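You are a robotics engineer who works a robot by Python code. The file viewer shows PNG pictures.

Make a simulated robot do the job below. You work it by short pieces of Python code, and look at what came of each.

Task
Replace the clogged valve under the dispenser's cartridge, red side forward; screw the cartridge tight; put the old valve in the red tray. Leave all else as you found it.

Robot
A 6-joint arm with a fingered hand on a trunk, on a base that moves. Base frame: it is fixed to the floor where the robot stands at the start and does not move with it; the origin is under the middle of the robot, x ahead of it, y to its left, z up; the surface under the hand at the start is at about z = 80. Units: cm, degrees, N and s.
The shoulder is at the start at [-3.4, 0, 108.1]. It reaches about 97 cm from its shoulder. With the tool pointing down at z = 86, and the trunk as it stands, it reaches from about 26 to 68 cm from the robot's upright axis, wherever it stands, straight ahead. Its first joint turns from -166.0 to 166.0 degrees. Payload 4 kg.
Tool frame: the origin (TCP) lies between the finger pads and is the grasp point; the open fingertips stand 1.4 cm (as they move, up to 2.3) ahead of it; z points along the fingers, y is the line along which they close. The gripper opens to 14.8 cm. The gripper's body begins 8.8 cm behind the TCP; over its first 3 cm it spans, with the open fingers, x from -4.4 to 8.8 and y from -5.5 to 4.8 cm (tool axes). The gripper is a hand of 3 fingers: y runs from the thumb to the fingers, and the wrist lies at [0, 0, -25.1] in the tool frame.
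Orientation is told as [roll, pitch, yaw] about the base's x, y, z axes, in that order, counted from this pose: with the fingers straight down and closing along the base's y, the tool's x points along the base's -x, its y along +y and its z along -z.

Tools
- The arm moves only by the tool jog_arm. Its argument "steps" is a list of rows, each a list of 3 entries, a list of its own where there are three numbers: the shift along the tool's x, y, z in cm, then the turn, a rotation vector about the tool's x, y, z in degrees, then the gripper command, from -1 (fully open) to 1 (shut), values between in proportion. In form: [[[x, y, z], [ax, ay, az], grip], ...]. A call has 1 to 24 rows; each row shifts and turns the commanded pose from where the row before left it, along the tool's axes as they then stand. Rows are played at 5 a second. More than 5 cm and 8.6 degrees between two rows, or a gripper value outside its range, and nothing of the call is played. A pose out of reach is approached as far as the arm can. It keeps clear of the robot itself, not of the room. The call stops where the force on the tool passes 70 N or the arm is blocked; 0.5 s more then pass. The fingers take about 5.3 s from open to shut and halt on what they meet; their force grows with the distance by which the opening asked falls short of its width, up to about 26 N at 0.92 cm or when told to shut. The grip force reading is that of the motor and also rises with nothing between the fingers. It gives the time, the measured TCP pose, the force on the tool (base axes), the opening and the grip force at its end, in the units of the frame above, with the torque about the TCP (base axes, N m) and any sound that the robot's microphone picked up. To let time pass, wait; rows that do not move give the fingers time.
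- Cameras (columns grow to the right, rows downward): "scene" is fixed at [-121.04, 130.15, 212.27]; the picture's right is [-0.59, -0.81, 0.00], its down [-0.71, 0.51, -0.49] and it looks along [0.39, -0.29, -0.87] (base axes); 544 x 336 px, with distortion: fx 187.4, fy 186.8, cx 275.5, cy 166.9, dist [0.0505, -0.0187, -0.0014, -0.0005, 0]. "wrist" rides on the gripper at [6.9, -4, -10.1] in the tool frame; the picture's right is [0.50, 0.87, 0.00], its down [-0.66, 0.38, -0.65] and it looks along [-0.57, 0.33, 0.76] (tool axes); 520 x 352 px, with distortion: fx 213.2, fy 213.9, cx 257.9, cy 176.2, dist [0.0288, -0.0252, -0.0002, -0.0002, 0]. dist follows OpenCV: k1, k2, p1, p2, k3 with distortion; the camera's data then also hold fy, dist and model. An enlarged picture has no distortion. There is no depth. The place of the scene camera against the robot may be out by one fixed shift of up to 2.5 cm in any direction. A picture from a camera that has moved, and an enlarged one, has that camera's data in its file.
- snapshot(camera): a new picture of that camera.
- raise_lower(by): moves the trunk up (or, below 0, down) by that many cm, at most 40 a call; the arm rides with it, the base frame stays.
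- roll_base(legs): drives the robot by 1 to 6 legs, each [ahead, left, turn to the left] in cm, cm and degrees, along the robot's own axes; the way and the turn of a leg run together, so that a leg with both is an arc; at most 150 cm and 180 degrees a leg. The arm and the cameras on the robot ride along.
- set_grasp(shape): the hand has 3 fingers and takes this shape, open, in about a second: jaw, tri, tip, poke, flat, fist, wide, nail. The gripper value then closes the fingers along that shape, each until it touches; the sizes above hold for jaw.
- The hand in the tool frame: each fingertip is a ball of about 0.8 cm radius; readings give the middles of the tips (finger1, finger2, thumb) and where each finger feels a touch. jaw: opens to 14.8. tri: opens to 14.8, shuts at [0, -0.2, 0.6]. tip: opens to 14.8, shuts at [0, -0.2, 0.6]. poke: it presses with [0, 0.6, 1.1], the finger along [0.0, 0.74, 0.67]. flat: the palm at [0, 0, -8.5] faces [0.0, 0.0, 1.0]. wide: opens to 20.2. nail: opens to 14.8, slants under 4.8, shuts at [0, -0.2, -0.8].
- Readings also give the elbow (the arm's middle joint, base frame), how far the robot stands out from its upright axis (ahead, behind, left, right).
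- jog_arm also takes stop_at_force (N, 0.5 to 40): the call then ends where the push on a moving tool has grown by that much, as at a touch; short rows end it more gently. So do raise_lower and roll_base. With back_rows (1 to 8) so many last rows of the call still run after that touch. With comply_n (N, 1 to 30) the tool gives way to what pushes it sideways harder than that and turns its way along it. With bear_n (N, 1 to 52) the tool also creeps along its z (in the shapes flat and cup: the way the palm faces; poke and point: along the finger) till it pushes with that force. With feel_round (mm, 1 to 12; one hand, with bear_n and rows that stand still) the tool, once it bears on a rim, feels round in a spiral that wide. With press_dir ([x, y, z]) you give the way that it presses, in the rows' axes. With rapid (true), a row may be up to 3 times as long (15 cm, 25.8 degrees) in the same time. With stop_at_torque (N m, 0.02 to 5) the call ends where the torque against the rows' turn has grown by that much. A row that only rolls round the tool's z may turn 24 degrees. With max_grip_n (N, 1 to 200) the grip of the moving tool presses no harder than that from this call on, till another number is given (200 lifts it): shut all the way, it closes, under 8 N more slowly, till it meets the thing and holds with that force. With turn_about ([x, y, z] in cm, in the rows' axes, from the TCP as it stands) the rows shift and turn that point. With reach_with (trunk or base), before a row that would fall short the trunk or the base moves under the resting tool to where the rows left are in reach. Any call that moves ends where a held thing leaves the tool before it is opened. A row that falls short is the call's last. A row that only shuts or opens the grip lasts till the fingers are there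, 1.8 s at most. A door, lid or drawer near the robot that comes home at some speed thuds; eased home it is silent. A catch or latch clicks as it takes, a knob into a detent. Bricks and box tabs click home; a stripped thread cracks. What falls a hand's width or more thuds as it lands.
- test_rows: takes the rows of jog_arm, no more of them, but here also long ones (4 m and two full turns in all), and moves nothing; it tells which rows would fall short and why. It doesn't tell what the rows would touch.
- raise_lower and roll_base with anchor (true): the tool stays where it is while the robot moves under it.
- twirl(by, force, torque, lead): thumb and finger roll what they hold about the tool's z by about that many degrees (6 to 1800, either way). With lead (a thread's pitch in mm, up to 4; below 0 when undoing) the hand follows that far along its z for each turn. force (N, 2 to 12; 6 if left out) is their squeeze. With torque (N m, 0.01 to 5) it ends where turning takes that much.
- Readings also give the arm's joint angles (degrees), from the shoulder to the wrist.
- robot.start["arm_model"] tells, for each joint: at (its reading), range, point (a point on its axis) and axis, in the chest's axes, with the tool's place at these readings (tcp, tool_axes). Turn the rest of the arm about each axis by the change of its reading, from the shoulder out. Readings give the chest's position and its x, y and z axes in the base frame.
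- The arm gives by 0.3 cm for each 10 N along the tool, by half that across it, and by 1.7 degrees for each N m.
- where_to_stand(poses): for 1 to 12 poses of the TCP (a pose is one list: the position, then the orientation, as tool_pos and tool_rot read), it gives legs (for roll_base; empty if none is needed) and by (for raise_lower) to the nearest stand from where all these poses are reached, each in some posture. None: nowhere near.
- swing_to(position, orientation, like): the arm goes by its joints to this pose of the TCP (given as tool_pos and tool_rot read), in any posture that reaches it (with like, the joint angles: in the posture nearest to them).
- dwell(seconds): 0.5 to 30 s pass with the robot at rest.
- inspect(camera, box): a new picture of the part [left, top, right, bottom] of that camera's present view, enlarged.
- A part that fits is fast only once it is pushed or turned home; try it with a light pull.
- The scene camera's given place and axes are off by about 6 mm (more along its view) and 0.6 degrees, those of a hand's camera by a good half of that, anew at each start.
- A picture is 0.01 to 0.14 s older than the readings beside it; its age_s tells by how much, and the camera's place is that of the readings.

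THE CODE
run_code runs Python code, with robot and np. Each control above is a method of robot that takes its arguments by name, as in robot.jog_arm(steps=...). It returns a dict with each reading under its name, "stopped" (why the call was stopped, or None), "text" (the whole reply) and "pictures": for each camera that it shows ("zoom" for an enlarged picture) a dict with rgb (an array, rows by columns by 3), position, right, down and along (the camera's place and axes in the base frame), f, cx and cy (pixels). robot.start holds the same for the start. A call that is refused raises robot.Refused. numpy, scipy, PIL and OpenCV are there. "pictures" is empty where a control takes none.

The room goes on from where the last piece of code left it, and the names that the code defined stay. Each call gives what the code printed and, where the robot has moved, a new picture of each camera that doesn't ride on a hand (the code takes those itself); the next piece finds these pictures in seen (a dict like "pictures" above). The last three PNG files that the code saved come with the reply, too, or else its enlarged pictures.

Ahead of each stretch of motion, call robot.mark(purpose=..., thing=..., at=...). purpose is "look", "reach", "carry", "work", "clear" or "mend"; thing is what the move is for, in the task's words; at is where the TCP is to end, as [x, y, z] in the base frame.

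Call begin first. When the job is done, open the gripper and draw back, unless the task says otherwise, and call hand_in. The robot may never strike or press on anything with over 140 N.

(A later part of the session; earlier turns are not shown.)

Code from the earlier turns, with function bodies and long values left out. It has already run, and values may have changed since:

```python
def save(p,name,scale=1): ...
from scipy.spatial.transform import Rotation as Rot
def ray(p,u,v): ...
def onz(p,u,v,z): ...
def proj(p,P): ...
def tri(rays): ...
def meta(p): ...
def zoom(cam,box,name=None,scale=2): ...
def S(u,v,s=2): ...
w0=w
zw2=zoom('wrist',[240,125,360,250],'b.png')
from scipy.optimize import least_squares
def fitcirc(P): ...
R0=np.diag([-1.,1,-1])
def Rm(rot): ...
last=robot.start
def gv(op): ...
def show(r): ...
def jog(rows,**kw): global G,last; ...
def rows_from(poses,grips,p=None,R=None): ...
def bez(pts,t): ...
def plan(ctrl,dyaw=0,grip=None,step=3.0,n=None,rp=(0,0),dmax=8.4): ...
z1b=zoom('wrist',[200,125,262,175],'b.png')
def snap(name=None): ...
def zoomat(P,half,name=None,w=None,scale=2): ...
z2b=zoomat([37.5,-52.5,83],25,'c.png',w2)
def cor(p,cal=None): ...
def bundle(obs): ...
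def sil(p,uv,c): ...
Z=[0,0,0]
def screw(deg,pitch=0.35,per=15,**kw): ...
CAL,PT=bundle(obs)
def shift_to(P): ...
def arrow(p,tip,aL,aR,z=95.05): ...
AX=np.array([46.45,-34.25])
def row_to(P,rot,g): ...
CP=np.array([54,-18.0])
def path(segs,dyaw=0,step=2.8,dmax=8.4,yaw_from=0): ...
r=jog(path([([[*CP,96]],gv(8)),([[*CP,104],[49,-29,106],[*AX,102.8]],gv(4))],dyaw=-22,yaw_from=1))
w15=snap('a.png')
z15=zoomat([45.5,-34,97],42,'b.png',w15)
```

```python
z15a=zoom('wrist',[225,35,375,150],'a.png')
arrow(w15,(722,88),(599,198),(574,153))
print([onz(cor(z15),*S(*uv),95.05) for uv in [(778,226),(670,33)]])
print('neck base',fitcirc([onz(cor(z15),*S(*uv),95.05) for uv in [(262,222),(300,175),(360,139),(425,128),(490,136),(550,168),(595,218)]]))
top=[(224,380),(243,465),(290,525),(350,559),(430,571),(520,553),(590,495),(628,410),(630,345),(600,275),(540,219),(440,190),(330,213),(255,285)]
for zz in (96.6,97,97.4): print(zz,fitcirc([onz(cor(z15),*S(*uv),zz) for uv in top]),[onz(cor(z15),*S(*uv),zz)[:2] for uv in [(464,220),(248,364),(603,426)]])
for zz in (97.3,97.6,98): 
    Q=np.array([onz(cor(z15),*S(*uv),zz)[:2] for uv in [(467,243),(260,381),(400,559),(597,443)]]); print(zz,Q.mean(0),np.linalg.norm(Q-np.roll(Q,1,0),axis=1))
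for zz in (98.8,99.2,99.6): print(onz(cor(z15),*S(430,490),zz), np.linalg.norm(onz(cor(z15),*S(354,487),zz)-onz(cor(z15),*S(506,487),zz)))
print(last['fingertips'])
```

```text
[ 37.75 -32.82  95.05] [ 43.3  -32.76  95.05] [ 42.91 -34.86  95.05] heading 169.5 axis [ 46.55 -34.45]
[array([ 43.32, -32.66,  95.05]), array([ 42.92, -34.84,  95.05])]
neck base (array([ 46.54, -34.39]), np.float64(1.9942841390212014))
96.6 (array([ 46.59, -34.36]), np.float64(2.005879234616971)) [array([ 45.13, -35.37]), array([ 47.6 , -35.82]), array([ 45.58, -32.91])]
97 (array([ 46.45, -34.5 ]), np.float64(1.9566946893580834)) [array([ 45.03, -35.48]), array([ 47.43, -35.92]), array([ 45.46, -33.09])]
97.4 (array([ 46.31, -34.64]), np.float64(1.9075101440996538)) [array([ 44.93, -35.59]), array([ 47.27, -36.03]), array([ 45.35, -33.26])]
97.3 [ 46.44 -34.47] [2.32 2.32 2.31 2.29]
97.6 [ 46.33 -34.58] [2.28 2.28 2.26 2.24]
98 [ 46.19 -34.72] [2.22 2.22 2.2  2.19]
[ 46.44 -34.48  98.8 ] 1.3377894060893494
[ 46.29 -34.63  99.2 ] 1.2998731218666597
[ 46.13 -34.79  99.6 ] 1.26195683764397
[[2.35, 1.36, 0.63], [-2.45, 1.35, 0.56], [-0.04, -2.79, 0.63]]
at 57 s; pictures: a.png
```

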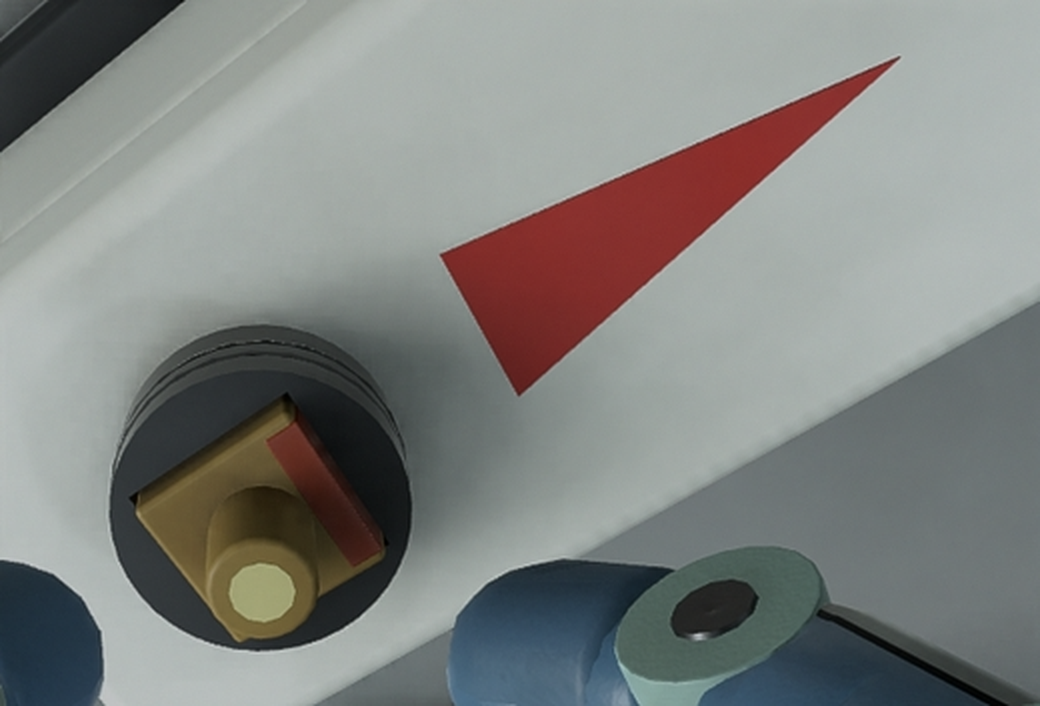

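```python
AX=np.array([46.55,-34.39])
robot.mark(purpose='reach',thing='old valve',at=[*AX,98.6])
r=jog(plan([[*AX,101],[*AX,98.6]],grip=gv(2.8),n=4),stop_at_force=6); show(r); print(last['fingertips'])
z16=zoom('wrist',[200,125,320,215],'a.png')
for zz in (98.4,98.6,98.8): print(proj(cor(z16),[*AX,zz])*2)
```

```text
{'clock': 58.8, 'tool_pos': [46.37, -34.35, 98.53], 'tool_rot': [-0.1, 0.0, 15.0], 'wrist_force': [0.3, 0.0, -0.3], 'wrist_torque': [-0.01, 0.01, 0.01], 'finger_gap': 2.81, 'finger_force': 0.1, 'joint angles': [36.4, 33.1, 0.0, 72.7, 6.1, 66.6, -143.5], 'stopped': None}
[[1.88, 1.15, 0.57], [-1.93, 1.08, 0.65], [0.03, -2.27, 0.59]]
[[509.76 322.16]]
[[509.78 338.11]]
[[509.81 354.44]]
at 59 s; pictures: scene, a.png
```

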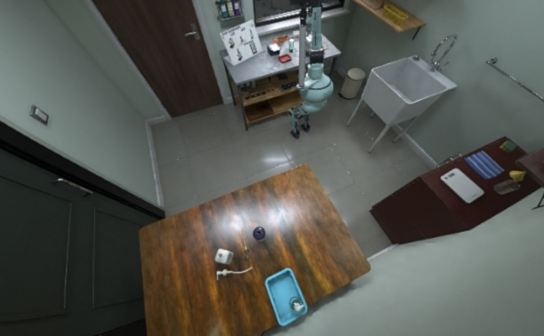

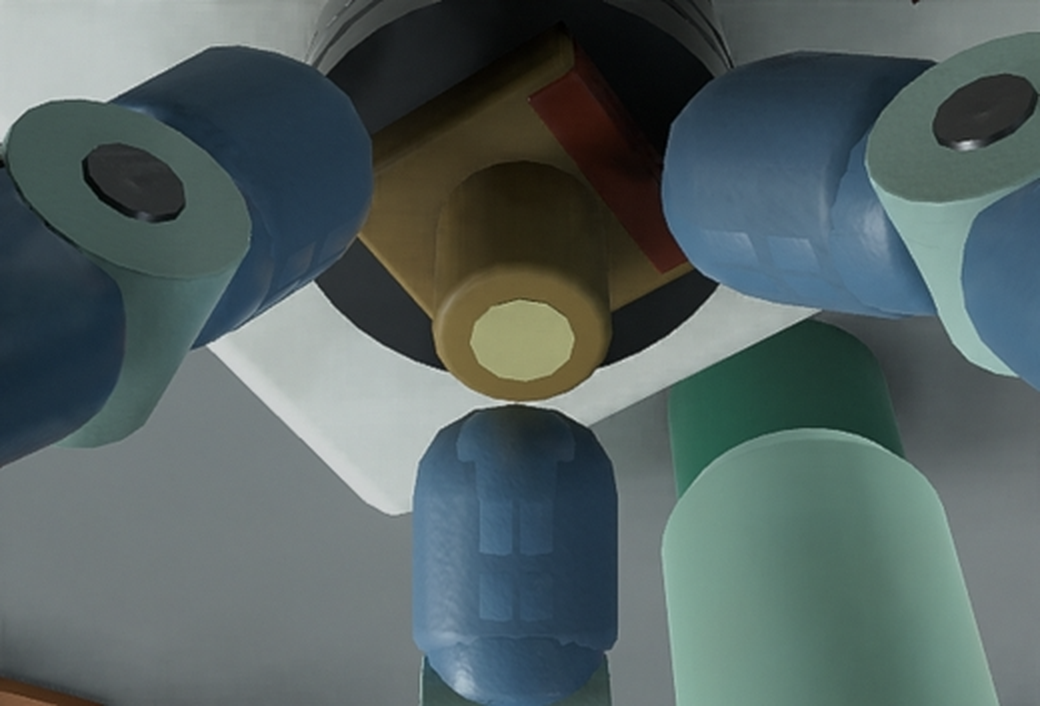

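```python
r=jog([[Z,Z,1.0]]*2,max_grip_n=10); print(r['text'])
z17=zoom('wrist',[200,110,320,200],'a.png')
if 0.9<r['finger_gap']<1.7:
    robot.mark(purpose='carry',thing='old valve',at=[45,-2.7,84.5])
    r=jog([[[0,0,-0.4],Z,1.0]]*2+[[[0,0,-0.8],Z,1.0]]*4,stop_at_force=6); show(r)
    z18=zoom('wrist',[190,80,330,200],'b.png'); zs=zoom('scene',[292,18,322,42],'c.png')
```

```text
clock: 60.5
tool_pos: [46.38, -34.37, 98.52]
tool_rot: [-0.1, 0.0, 15.0]
wrist_force: [-1.3, -0.6, -0.2]
mean force: [0.29, -0.38, 0.26]
wrist_torque: [0.0, -0.02, 0.0]
finger_gap: 0.95
finger_force: 9.0
shape: jaw
fingertips: [[1.1, 0.72, 0.49], [-1.09, 0.61, 0.65], [-0.03, -1.11, 0.59]]
touch: [[0.72, 0.38, 0.49], [-0.57, 0.36, 0.57], [-0.09, -0.56, 0.65]]
joint angles: [36.4, 33.1, 0.0, 72.8, 6.0, 66.6, -143.5]
elbow: [20.0, -13.84, 133.85]
joints allow a turn about the tool's z of: [310.0, -30.0]
trunk travel left (down, up): [-23.3, 8.4]
robot x, y, heading: [0.14, 0.04, -0.2]
stands out: [52.0, 30.0, 36.2, 42.4]
chest position: [-6.38, -0.04, 108.61]
chest axes: [[0.9864, 0.0, -0.1646], [0.0, 1.0, 0.0001], [0.1646, -0.0001, 0.9864]]
{'clock': 62.6, 'tool_pos': [46.3, -34.5, 102.63], 'tool_rot': [-0.1, 0.0, 15.0], 'wrist_force': [0.5, -0.7, -0.8], 'wrist_torque': [0.02, -0.01, -0.05], 'finger_gap': 1.05, 'finger_force': 7.2, 'joint angles': [36.9, 31.2, 0.0, 69.1, 5.9, 72.0, -143.4], 'stopped': None}
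at 63 s; pictures: scene, a.png, b.png, c.png
```

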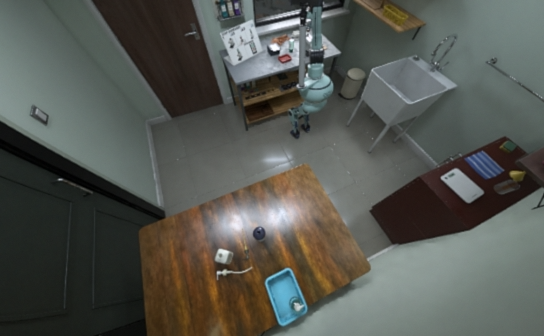

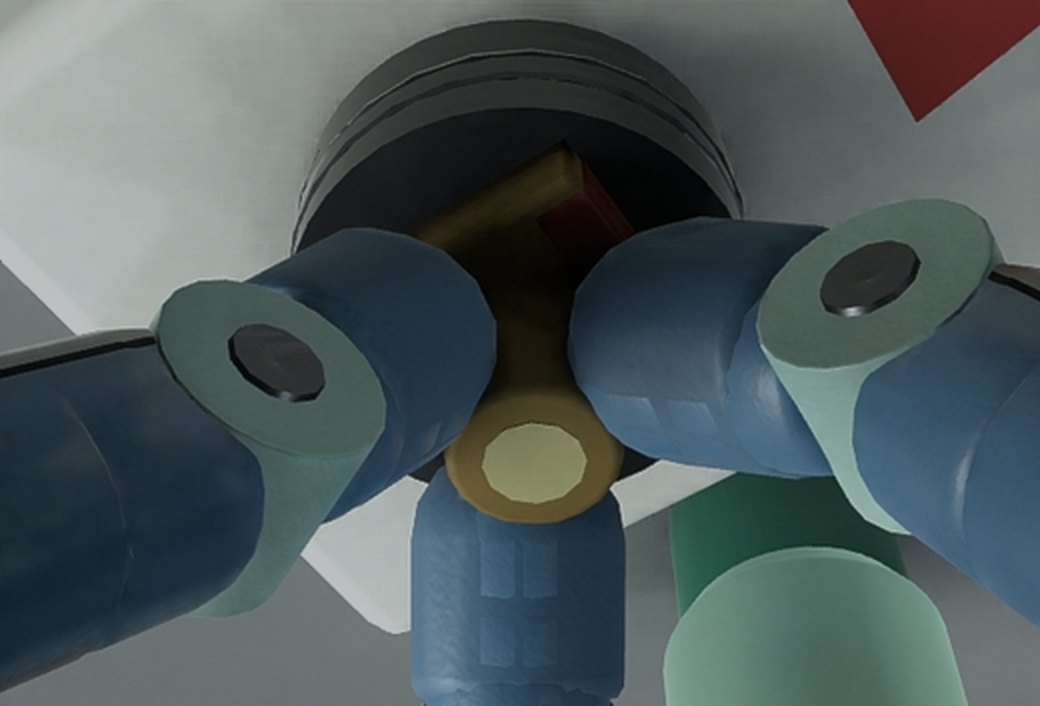

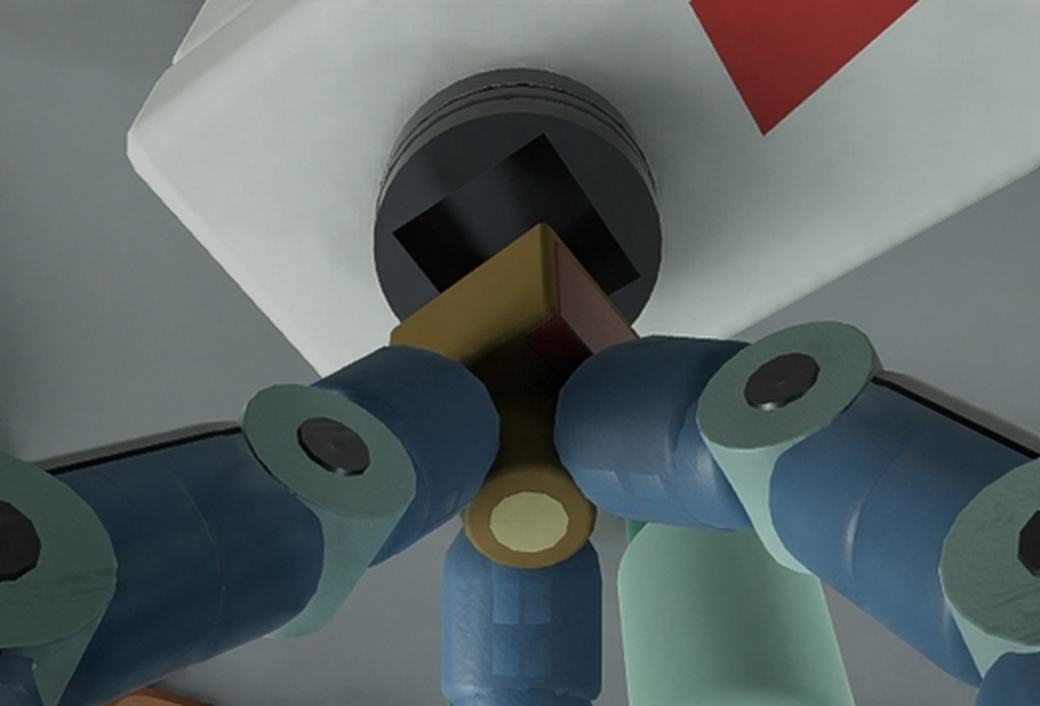

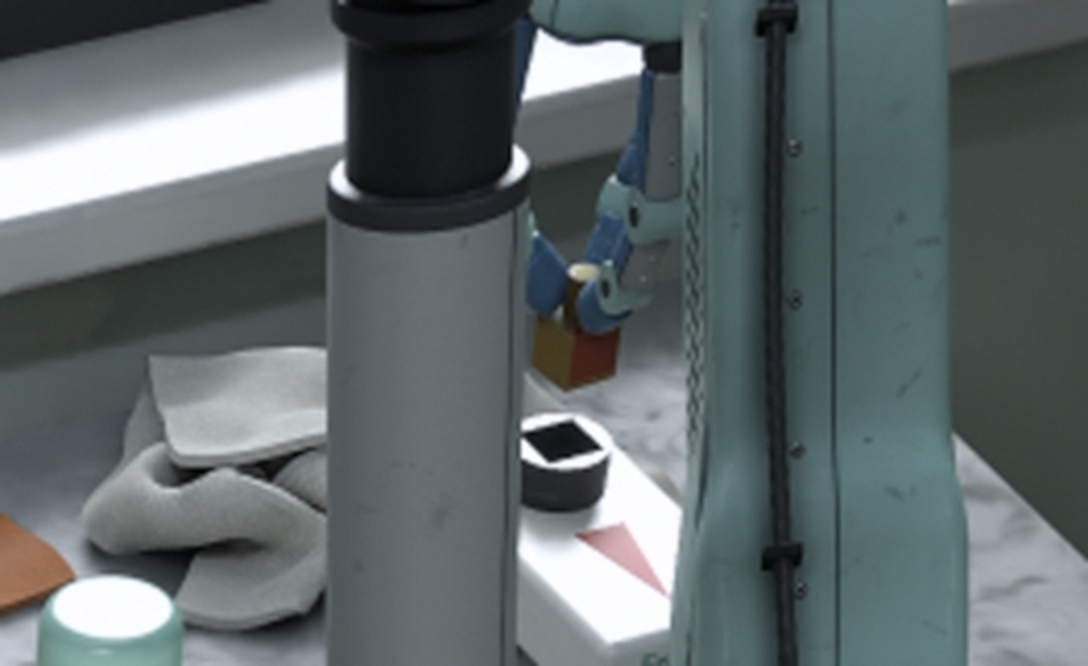

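```python
print([onz(cor(z18),*S(*uv),96.7) for uv in [(544,133),(392,233),(640,276)]])
TR=np.mean([onz(cor(zw2),*S(*uv),82.9) for uv in [(584,90),(414,250),(624,379),(801,243)]],0)[:2]; print(TR)
robot.mark(purpose='carry',thing='old valve',at=[*TR,83.8])
r=jog(path([([[42,-9,104],[*TR,97],[*TR,85.3]],1.0)],dyaw=0,step=3.2)); show(r)
w19=snap('a.png')
r=jog([[[0,0,0.3],Z,1.0]]*8,stop_at_force=2.5); show(r)
z20=zoom('wrist',[160,50,360,230],'b.png'); zs=zoom('scene',[265,30,305,62],'c.png')
```

```text
[array([ 45.14, -35.32,  96.7 ]), array([ 47.57, -35.77,  96.7 ]), array([ 45.58, -32.91,  96.7 ])]
[44.91 -2.69]
{'clock': 65.9, 'tool_pos': [45.06, -2.76, 85.15], 'tool_rot': [0.0, 0.1, 15.0], 'wrist_force': [-0.3, 0.6, 0.4], 'wrist_torque': [-0.02, -0.02, -0.05], 'finger_gap': 0.93, 'finger_force': 7.0, 'joint angles': [3.2, 26.8, 0.0, 107.9, 0.8, 36.0, -108.8], 'stopped': None}
{'clock': 67.7, 'tool_pos': [45.0, -2.66, 84.03], 'tool_rot': [-0.1, 0.0, 14.9], 'wrist_force': [0.0, 0.0, 0.7], 'wrist_torque': [0.01, 0.02, 0.04], 'finger_gap': 0.92, 'finger_force': 7.9, 'joint angles': [3.2, 28.2, 0.0, 108.0, 0.8, 34.3, -108.8], 'stopped': "stopped in row 6: the force on the tool changed by as much as was asked; the commanded pose now lies on the row's line, as far along as the tool got"}
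at 68 s; pictures: scene, a.png, b.png, c.png
```

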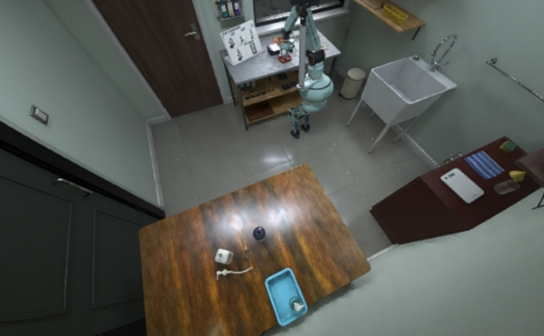

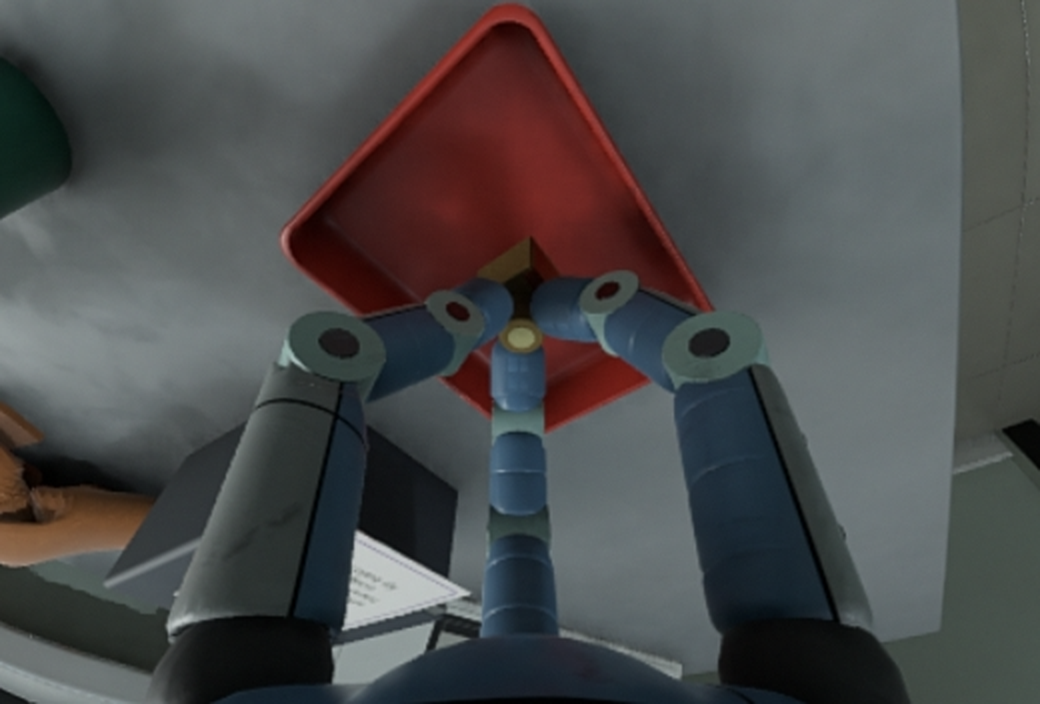

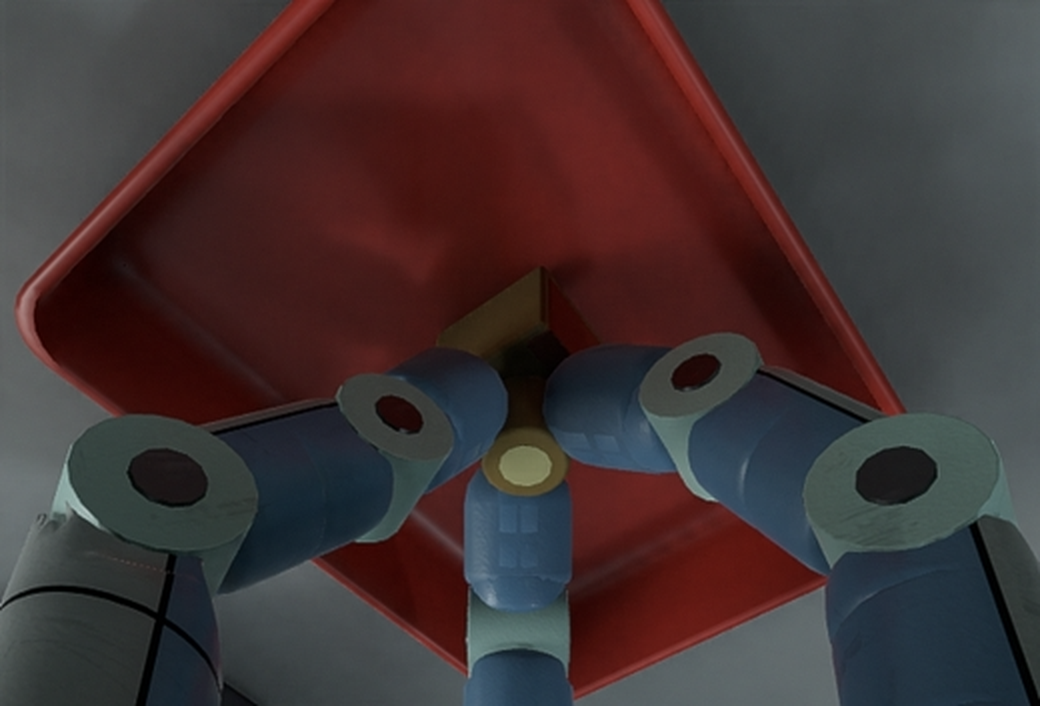

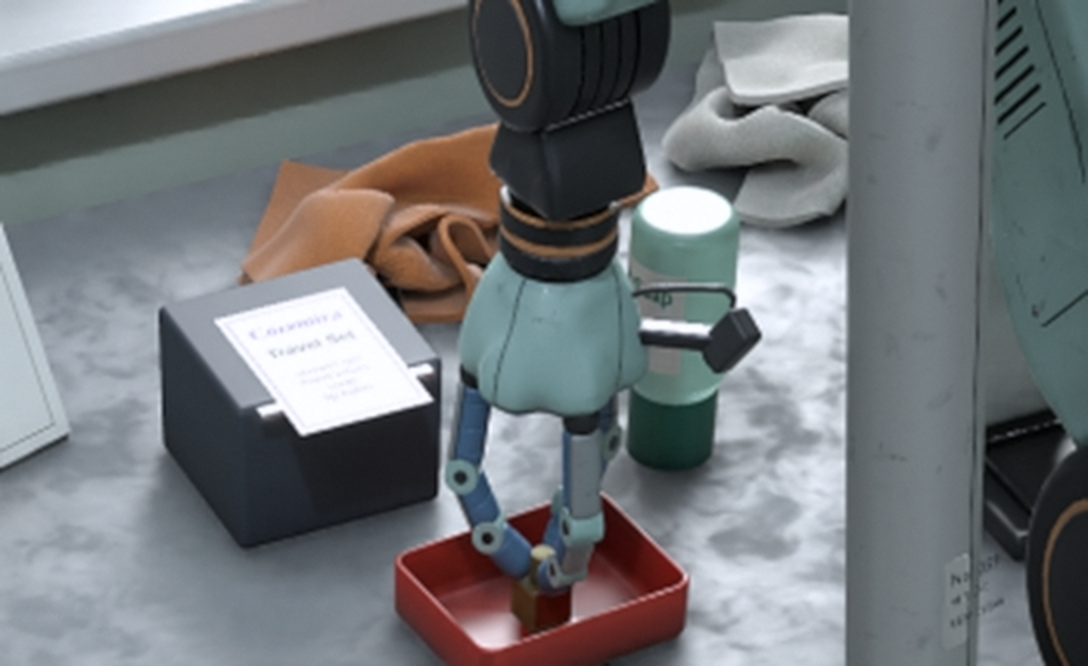

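```python
NV=PT['hole'][:2].copy()
g=gv(3.4)
rows=path([([[*TR,87]],g),([[*TR,100],[42,-15,101],[39.5,-30,101]],g),([[38,-42,101],[*NV,102],[*NV,88.5]],g)],dyaw=-6.4,step=3.8,yaw_from=1)
print(len(rows)); t=robot.test_rows(steps=rows); print(t['text'])
if 'every row' in t['text']:
    robot.mark(purpose='clear',thing='old valve',at=[*TR,87])
    r=jog([[Z,Z,g]]); show(r)
    robot.mark(purpose='reach',thing='new valve',at=[*NV,84.5])
    r=jog(rows); show(r)
    w21=snap('a.png'); z21=zoomat([*NV,83],34,'b.png',w21); zs=zoom('scene',[265,25,335,62],'c.png')
```

```text
19
every row is in reach
fingertips at the last pose, as now bent (base frame): [[36.3, -51.9, 87.7], [38.5, -51.6, 87.6], [37.7, -53.5, 87.6]]
{'clock': 68.8, 'tool_pos': [45.01, -2.66, 84.0], 'tool_rot': [-0.1, 0.0, 14.9], 'wrist_force': [-0.4, 0.1, -0.4], 'wrist_torque': [0.01, 0.0, 0.01], 'finger_gap': 3.43, 'finger_force': 0.0, 'joint angles': [3.2, 28.3, 0.0, 108.0, 0.8, 34.3, -108.9], 'stopped': None}
{'clock': 73.0, 'tool_pos': [37.57, -52.34, 88.14], 'tool_rot': [0.1, -0.2, 8.5], 'wrist_force': [0.6, -0.1, 0.4], 'wrist_torque': [0.02, 0.01, 0.03], 'finger_gap': 3.37, 'finger_force': 0.2, 'joint angles': [53.0, 51.9, 0.0, 58.2, 8.6, 64.4, -154.9], 'stopped': None}
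at 73 s; pictures: scene, a.png, b.png, c.png
```

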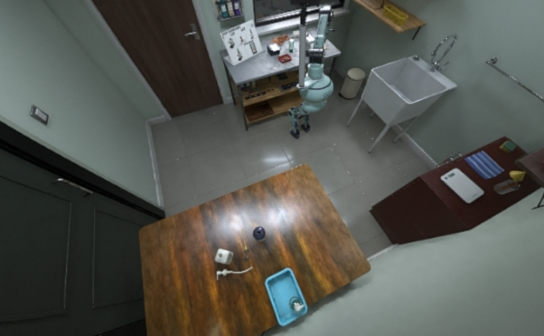

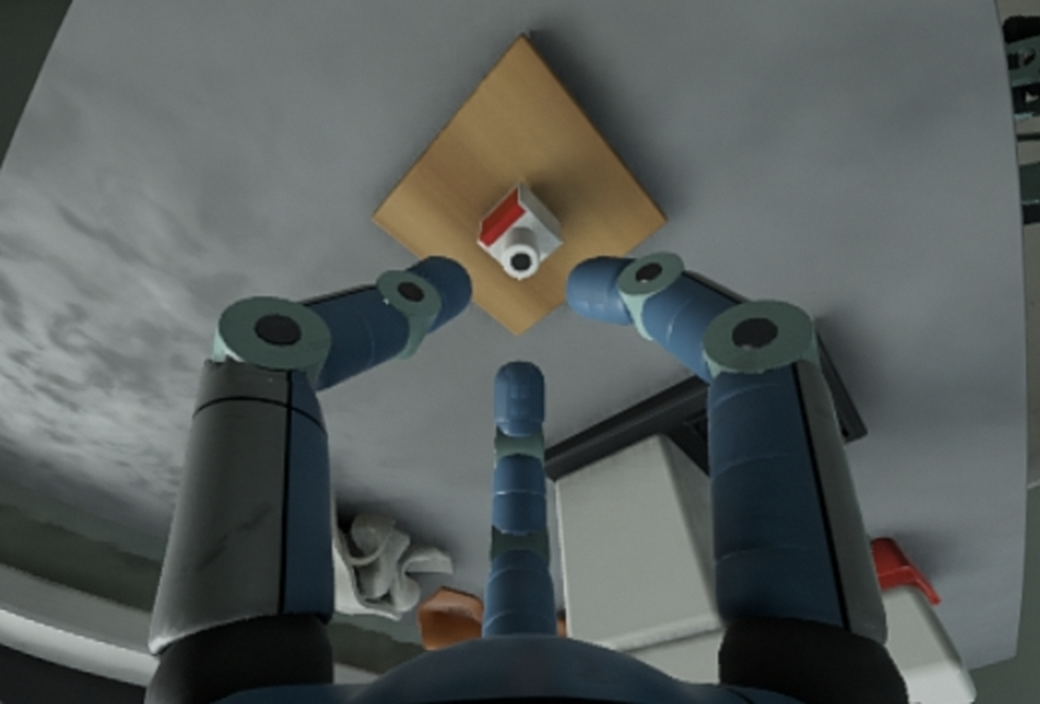

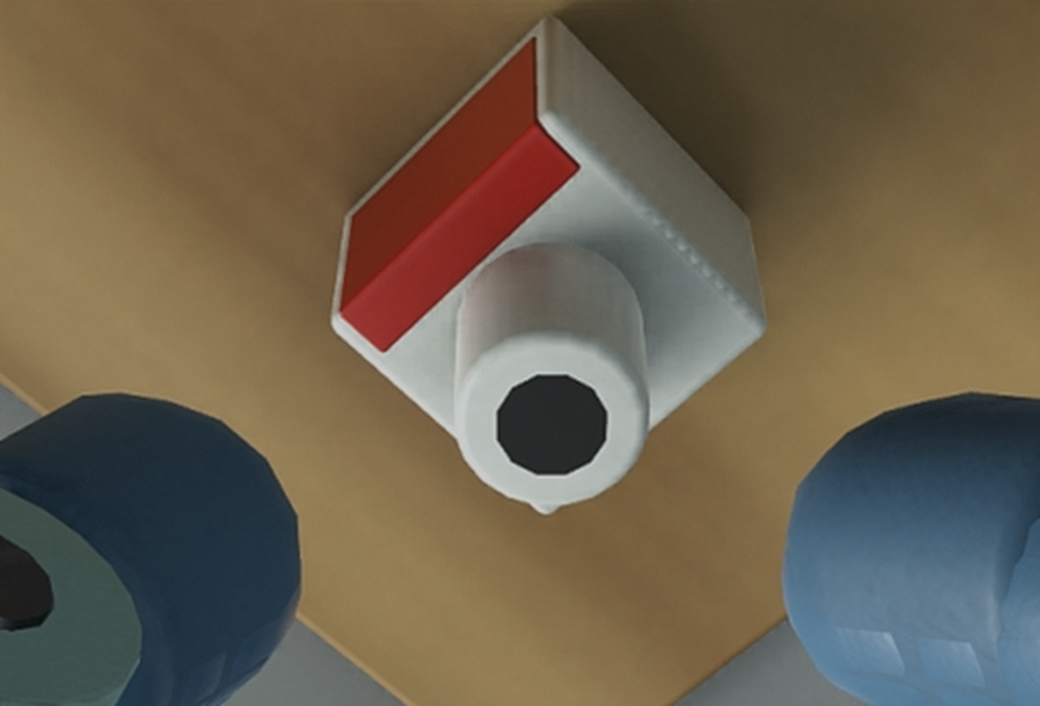

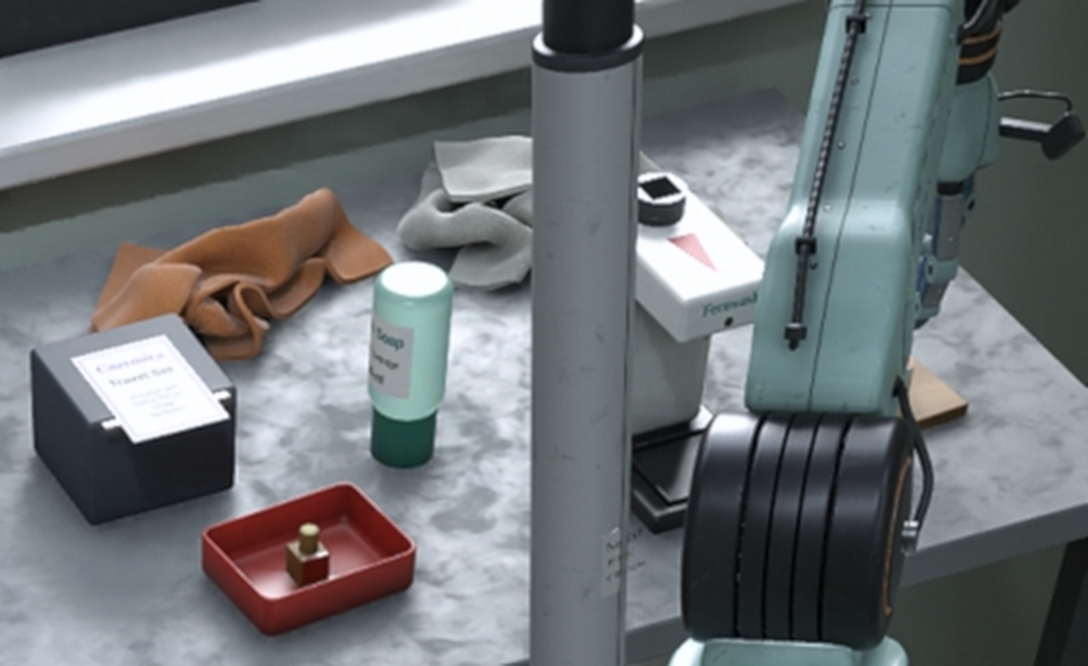

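```python
def fresh():
    global last
    r=robot.snapshot(camera='wrist')
    if 'tool_pos' in r: last=r
    return r
r=fresh(); print(r['text'][:200])
print(tri([ray(cor(z1b),*S(488,495)),ray(cor(z2b),*S(548,419)),ray(cor(z21),*S(552,424))]))
for zz in (82.6,82.8,83,83.2):
    Q=np.array([onz(cor(z21),*S(*uv),zz)[:2] for uv in [(549,108),(330,322),(546,517),(769,326)]]); print(zz,Q.mean(0),np.linalg.norm(Q-np.roll(Q,1,0),axis=1))
a,b=[onz(cor(z21),*S(*uv),82.9) for uv in [(581,167),(385,353)]]; d=b-a; print('red edge',np.linalg.norm(d),np.degrees(np.arctan2(d[1],d[0])))
a,b=[onz(cor(z15),*S(*uv),97.05) for uv in [(434,287),(553,458)]]; d=b-a; print('red edge old',np.linalg.norm(d),np.degrees(np.arctan2(d[1],d[0])))
for zz in (84.2,84.4,84.6): print(onz(cor(z21),*S(552,424),zz))
Q=np.array([onz(cor(w21),*S(*uv),80.8)[:2] for uv in [(523,35),(372,217),(519,336),(667,220)]]); print(Q.mean(0),np.linalg.norm(Q-np.roll(Q,1,0),axis=1))
```

```text
taken
(array([ 37.36, -52.46,  84.34]), [0.10844387333592187, 0.02763265089586264, 0.13303527702178164])
82.6 [ 37.32 -52.37] [2.42 2.38 2.42 2.42]
82.8 [ 37.24 -52.44] [2.39 2.34 2.39 2.39]
83 [ 37.17 -52.5 ] [2.36 2.31 2.36 2.36]
83.2 [ 37.09 -52.57] [2.33 2.28 2.33 2.33]
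red edge 2.084398550883232 -6.149761942797068
red edge old 2.084382387608477 79.42442791730555
[ 37.29 -52.38  84.2 ]
[ 37.2  -52.45  84.4 ]
[ 37.12 -52.52  84.6 ]
[ 37.18 -52.51] [8.85 8.86 8.98 8.9 ]
at 73 s; pictures: none, as the robot has not moved
```

```python
_B=lambda p:np.c_[p['right'],p['down'],p['along']]
Rs=Rm(robot.start['tool_rot']); Rtc=Rs.T@_B(w0); ttc=Rs.T@(w0['position']-np.array(robot.start['tool_pos'])); print(ttc)
def tcp_from(p):
    R=_B(p)@Rtc.T; return p['position']-R@ttc, Rot.from_matrix(R@R0.T).as_euler('xyz',degrees=True)
def fresh():
    global last
    w=snap(); p,e=tcp_from(w); last=dict(last); last['tool_pos']=p.tolist(); last['tool_rot']=e.tolist(); print('now',p,e); return w
fresh()
NV=np.array([37.27,-52.42])
robot.mark(purpose='reach',thing='new valve',at=[*NV,84.3])
r=jog(plan([[*NV,86.5],[*NV,84.33]],grip=gv(2.8),n=4),stop_at_force=6); show(r); fresh()
z22=zoom('wrist',[200,110,320,200],'a.png')
```

```text
[  6.93  -4.01 -10.02]
now [ 37.56 -52.24  88.27] [ 0.01 -0.15  8.49]
{'clock': 75.0, 'tool_pos': [37.21, -52.61, 84.41], 'tool_rot': [0.4, 0.2, 8.5], 'wrist_force': [-0.1, 0.0, 1.1], 'wrist_torque': [0.03, -0.05, -0.01], 'finger_gap': 2.94, 'finger_force': 0.0, 'joint angles': [52.8, 55.1, 0.0, 58.4, 8.7, 61.4, -155.2], 'stopped': None}
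now [ 37.46 -52.57  84.35] [0.26 0.14 8.44]
at 75 s; pictures: scene, a.png
```

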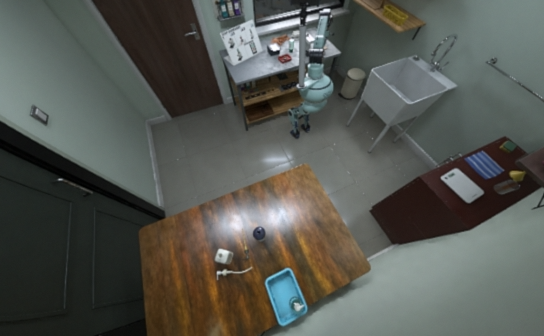

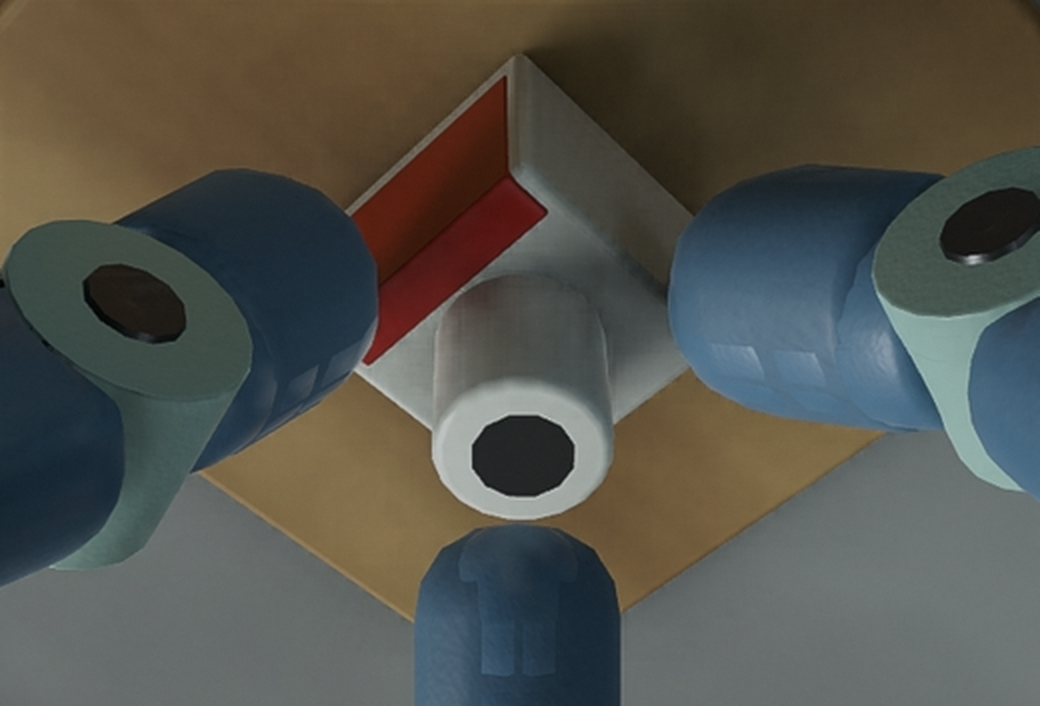

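```python
ttc=np.array([6.9,-4.0,-10.1])
r=jog([[Z,Z,1.0]]*2,max_grip_n=10); show(r); print(r['fingertips'],r.get('touch'))
z23=zoom('wrist',[200,110,320,200],'a.png'); fresh();
```

```text
{'clock': 76.3, 'tool_pos': [37.21, -52.59, 84.43], 'tool_rot': [0.4, 0.2, 8.5], 'wrist_force': [-0.5, 0.1, 0.3], 'wrist_torque': [0.03, 0.04, 0.02], 'finger_gap': 1.57, 'finger_force': 8.5, 'joint angles': [52.8, 55.1, 0.0, 58.5, 8.7, 61.4, -155.2], 'stopped': None}
[[1.41, 0.76, 0.58], [-1.45, 0.72, 0.63], [-0.05, -1.43, 0.43]] [[1.05, 1.12, 1.4], [-1.45, 0.7, 1.48], [-0.37, -1.36, 1.3]]
now [ 37.42 -52.57  84.29] [0.24 0.13 8.45]
at 76 s; pictures: scene, a.png
```

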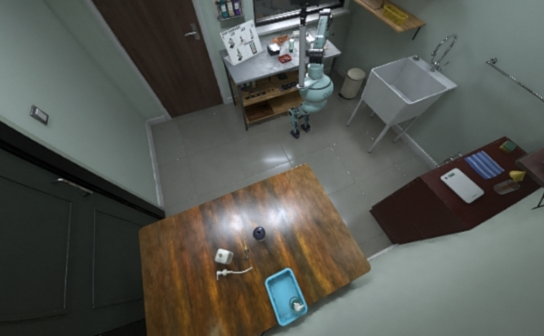

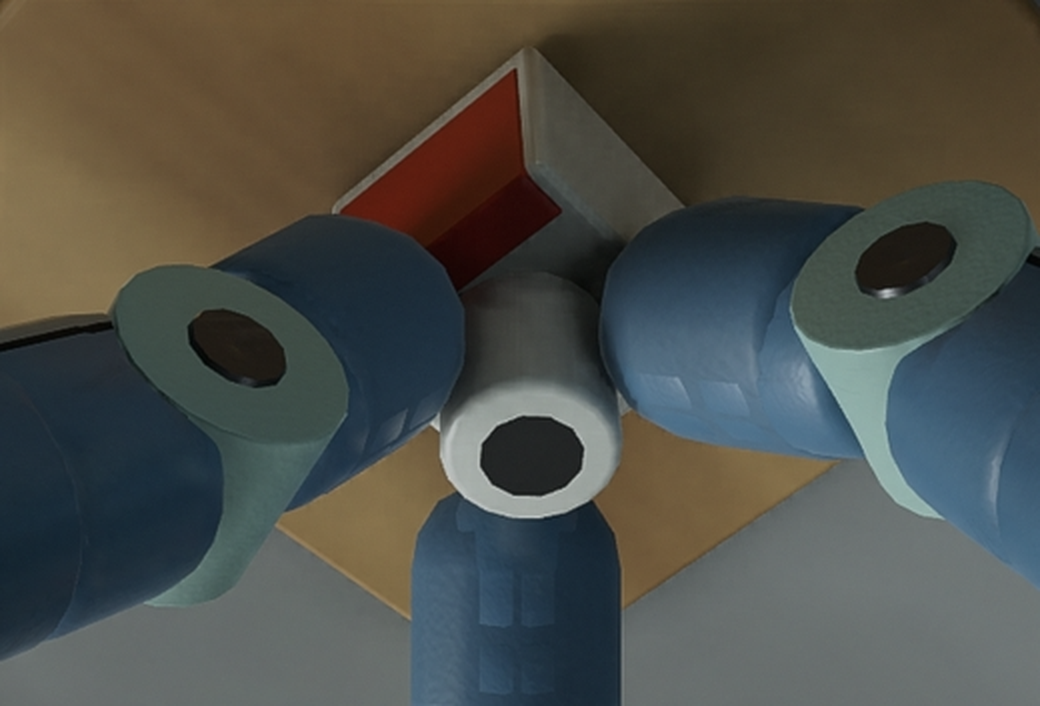

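```python
robot.mark(purpose='reach',thing='new valve',at=[*NV,84.5])
r=jog([[[0,0,-0.15],Z,1.0]]+[[Z,Z,1.0]]*3); show(r); print(r['fingertips'],r.get('touch'))
z24=zoom('wrist',[200,110,320,200],'a.png'); fresh();
```

```text
{'clock': 77.2, 'tool_pos': [37.14, -52.51, 84.37], 'tool_rot': [0.4, 0.2, 8.5], 'wrist_force': [0.3, 0.1, -0.5], 'wrist_torque': [0.03, 0.0, 0.0], 'finger_gap': 1.61, 'finger_force': 6.8, 'joint angles': [52.8, 55.0, 0.0, 58.5, 8.6, 61.4, -155.2], 'stopped': None}
[[1.41, 0.76, 0.58], [-1.54, 0.81, 0.59], [0.03, -1.56, 0.52]] [[0.95, 1.03, 1.47], [-1.43, 0.73, 1.51], [-0.32, -1.41, 1.28]]
now [ 37.41 -52.33  84.36] [0.3  0.1  8.44]
at 77 s; pictures: scene, a.png
```

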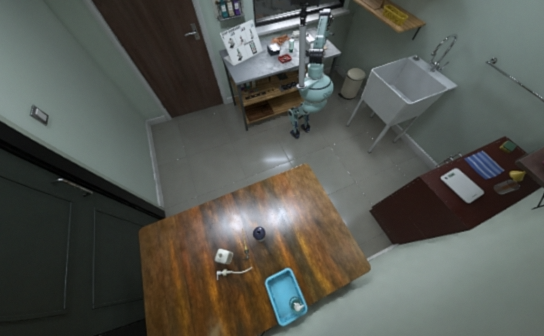

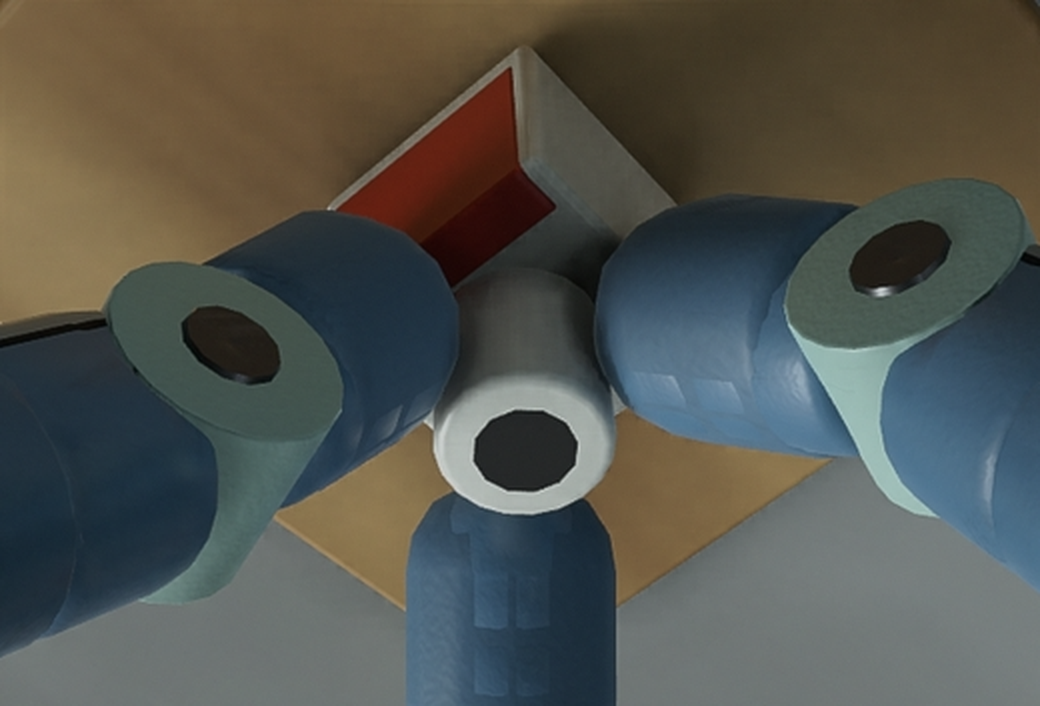

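```python
robot.mark(purpose='mend',thing='new valve',at=[*NV,84.65])
r=jog([[Z,Z,gv(2.2)],[[0,0,-0.2],Z,gv(2.2)],[Z,Z,gv(2.2)],[Z,Z,1.0],[Z,Z,1.0]]); show(r); print(r['fingertips'],r.get('touch'))
z25=zoom('wrist',[200,110,320,200],'a.png'); fresh();
```

```text
{'clock': 79.6, 'tool_pos': [37.34, -52.44, 84.61], 'tool_rot': [0.4, 0.2, 8.5], 'wrist_force': [-0.1, 0.2, 0.7], 'wrist_torque': [0.01, 0.0, 0.01], 'finger_gap': 0.93, 'finger_force': 7.2, 'joint angles': [52.8, 54.8, 0.0, 58.5, 8.6, 61.6, -155.2], 'stopped': None}
[[1.19, 0.76, 0.61], [-0.88, 0.45, 0.48], [0.0, -1.34, 0.48]] [[0.68, 0.41, 0.68], [-0.37, 0.29, 0.65], [0.12, -0.81, 0.58]]
now [ 37.35 -52.49  84.63] [0.2  0.08 8.39]
at 80 s; pictures: scene, a.png
```

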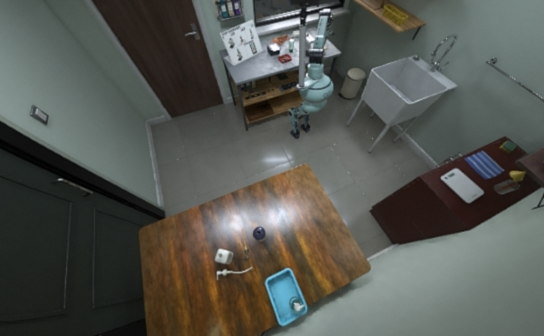

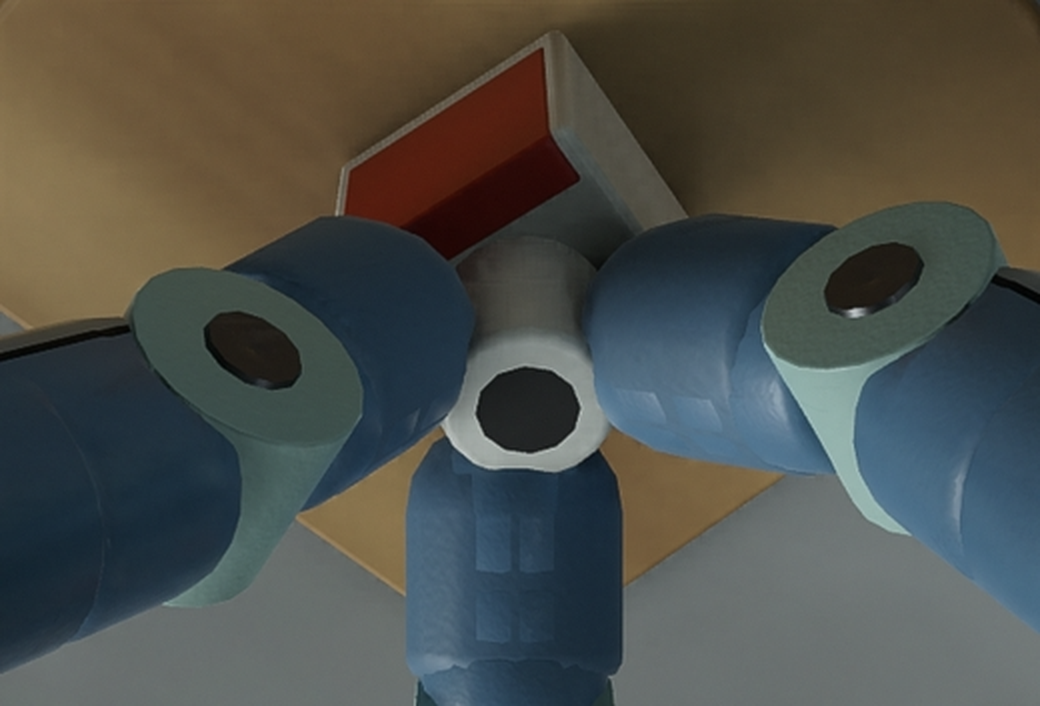

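```python
Rv=Rot.from_euler('z',-96.15,degrees=True).as_matrix(); cv_=np.array([37.24,-52.44,82.8])
def loc(uv,axis,val):
    o,d=ray(cor(z21),*S(*uv)); o=Rv.T@(o-cv_); d=Rv.T@d; return o+d*(val-o[axis])/d[axis]
M={'rbn':loc((535,37),0,1.21),'rbf':loc((351,220),0,1.21),'rtn':loc((537,121),0,1.2),'rin':loc((581,167),2,0.01),'hole':loc((552,424),2,1.55),'bn':loc((548,15),0,1.19),'bl':loc((346,215),0,1.19)}
for k in M: print(k,M[k])
def fitvalve(p,pts,x0,tilt_sd=3):
    def res(x):
        R=Rot.from_euler('zxy',x[3:],degrees=True).as_matrix()
        r=[(proj(cor(p),x[:3]+R@M[k])[0]-S(*uv))/0.6 for k,uv in pts.items()]
        return np.r_[np.concatenate(r),x[4:]/tilt_sd,(x[2]-x0[2])/0.3]
    s=least_squares(res,x0); sd=np.sqrt(np.diag(np.linalg.inv(s.jac.T@s.jac))); print('pose',s.x,'sd',sd,'rms',np.sqrt(np.mean(s.fun**2))); return s.x
x22=fitvalve(z22,{'rbn':(505,76),'rtn':(509,172),'rin':(549,212),'hole':(523,455),'bn':(519,53)},[*cv_,-96,0,0])
p25={'rbn':(544,47),'rbf':(348,170),'rtn':(550,132),'rin':(580,177),'hole':(528,409),'bn':(555,30),'bl':(342,166)}
x25=fitvalve(z25,p25,[*cv_,-96,0,0])
robot.mark(purpose='carry',thing='new valve',at=[*AX,98.9])
r=jog([[[0,0,-a],Z,1.0] for a in (0.6,1.0,1.6)]); show(r); print(r['fingertips'],r.get('touch'))
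z26=zoom('wrist',[200,110,320,200],'a.png'); fresh();
```

```text
rbn [ 1.21 -1.06 -1.6 ]
rbf [ 1.21  1.05 -1.62]
rtn [ 1.2  -1.06  0.05]
rin [ 0.72 -1.04  0.01]
hole [-0.   -0.02  1.55]
bn [ 1.19 -1.18 -1.87]
bl [ 1.19  1.17 -1.93]
pose [ 37.43 -52.6   82.78 -96.64  -0.06  -0.01] sd [0.03 0.03 0.08 0.7  0.42 0.44] rms 0.5474077161208926
pose [  37.21  -52.57   82.83 -107.08    1.25   -1.96] sd [0.02 0.02 0.05 0.27 0.26 0.22] rms 0.6517698964178056
{'clock': 80.6, 'tool_pos': [37.25, -52.49, 87.97], 'tool_rot': [0.3, 0.0, 8.5], 'wrist_force': [-0.4, 0.1, 0.3], 'wrist_torque': [0.02, -0.05, 0.01], 'finger_gap': 0.98, 'finger_force': 7.7, 'joint angles': [53.2, 52.3, 0.0, 57.9, 8.4, 64.6, -155.0], 'stopped': None}
[[1.19, 0.76, 0.61], [-0.88, 0.45, 0.48], [0.0, -1.34, 0.48]] [[0.63, 0.39, 0.62], [-0.35, 0.34, 0.57], [0.14, -0.81, 0.59]]
now [ 37.4  -52.42  87.88] [0.25 0.01 8.47]
at 81 s; pictures: scene, a.png
```

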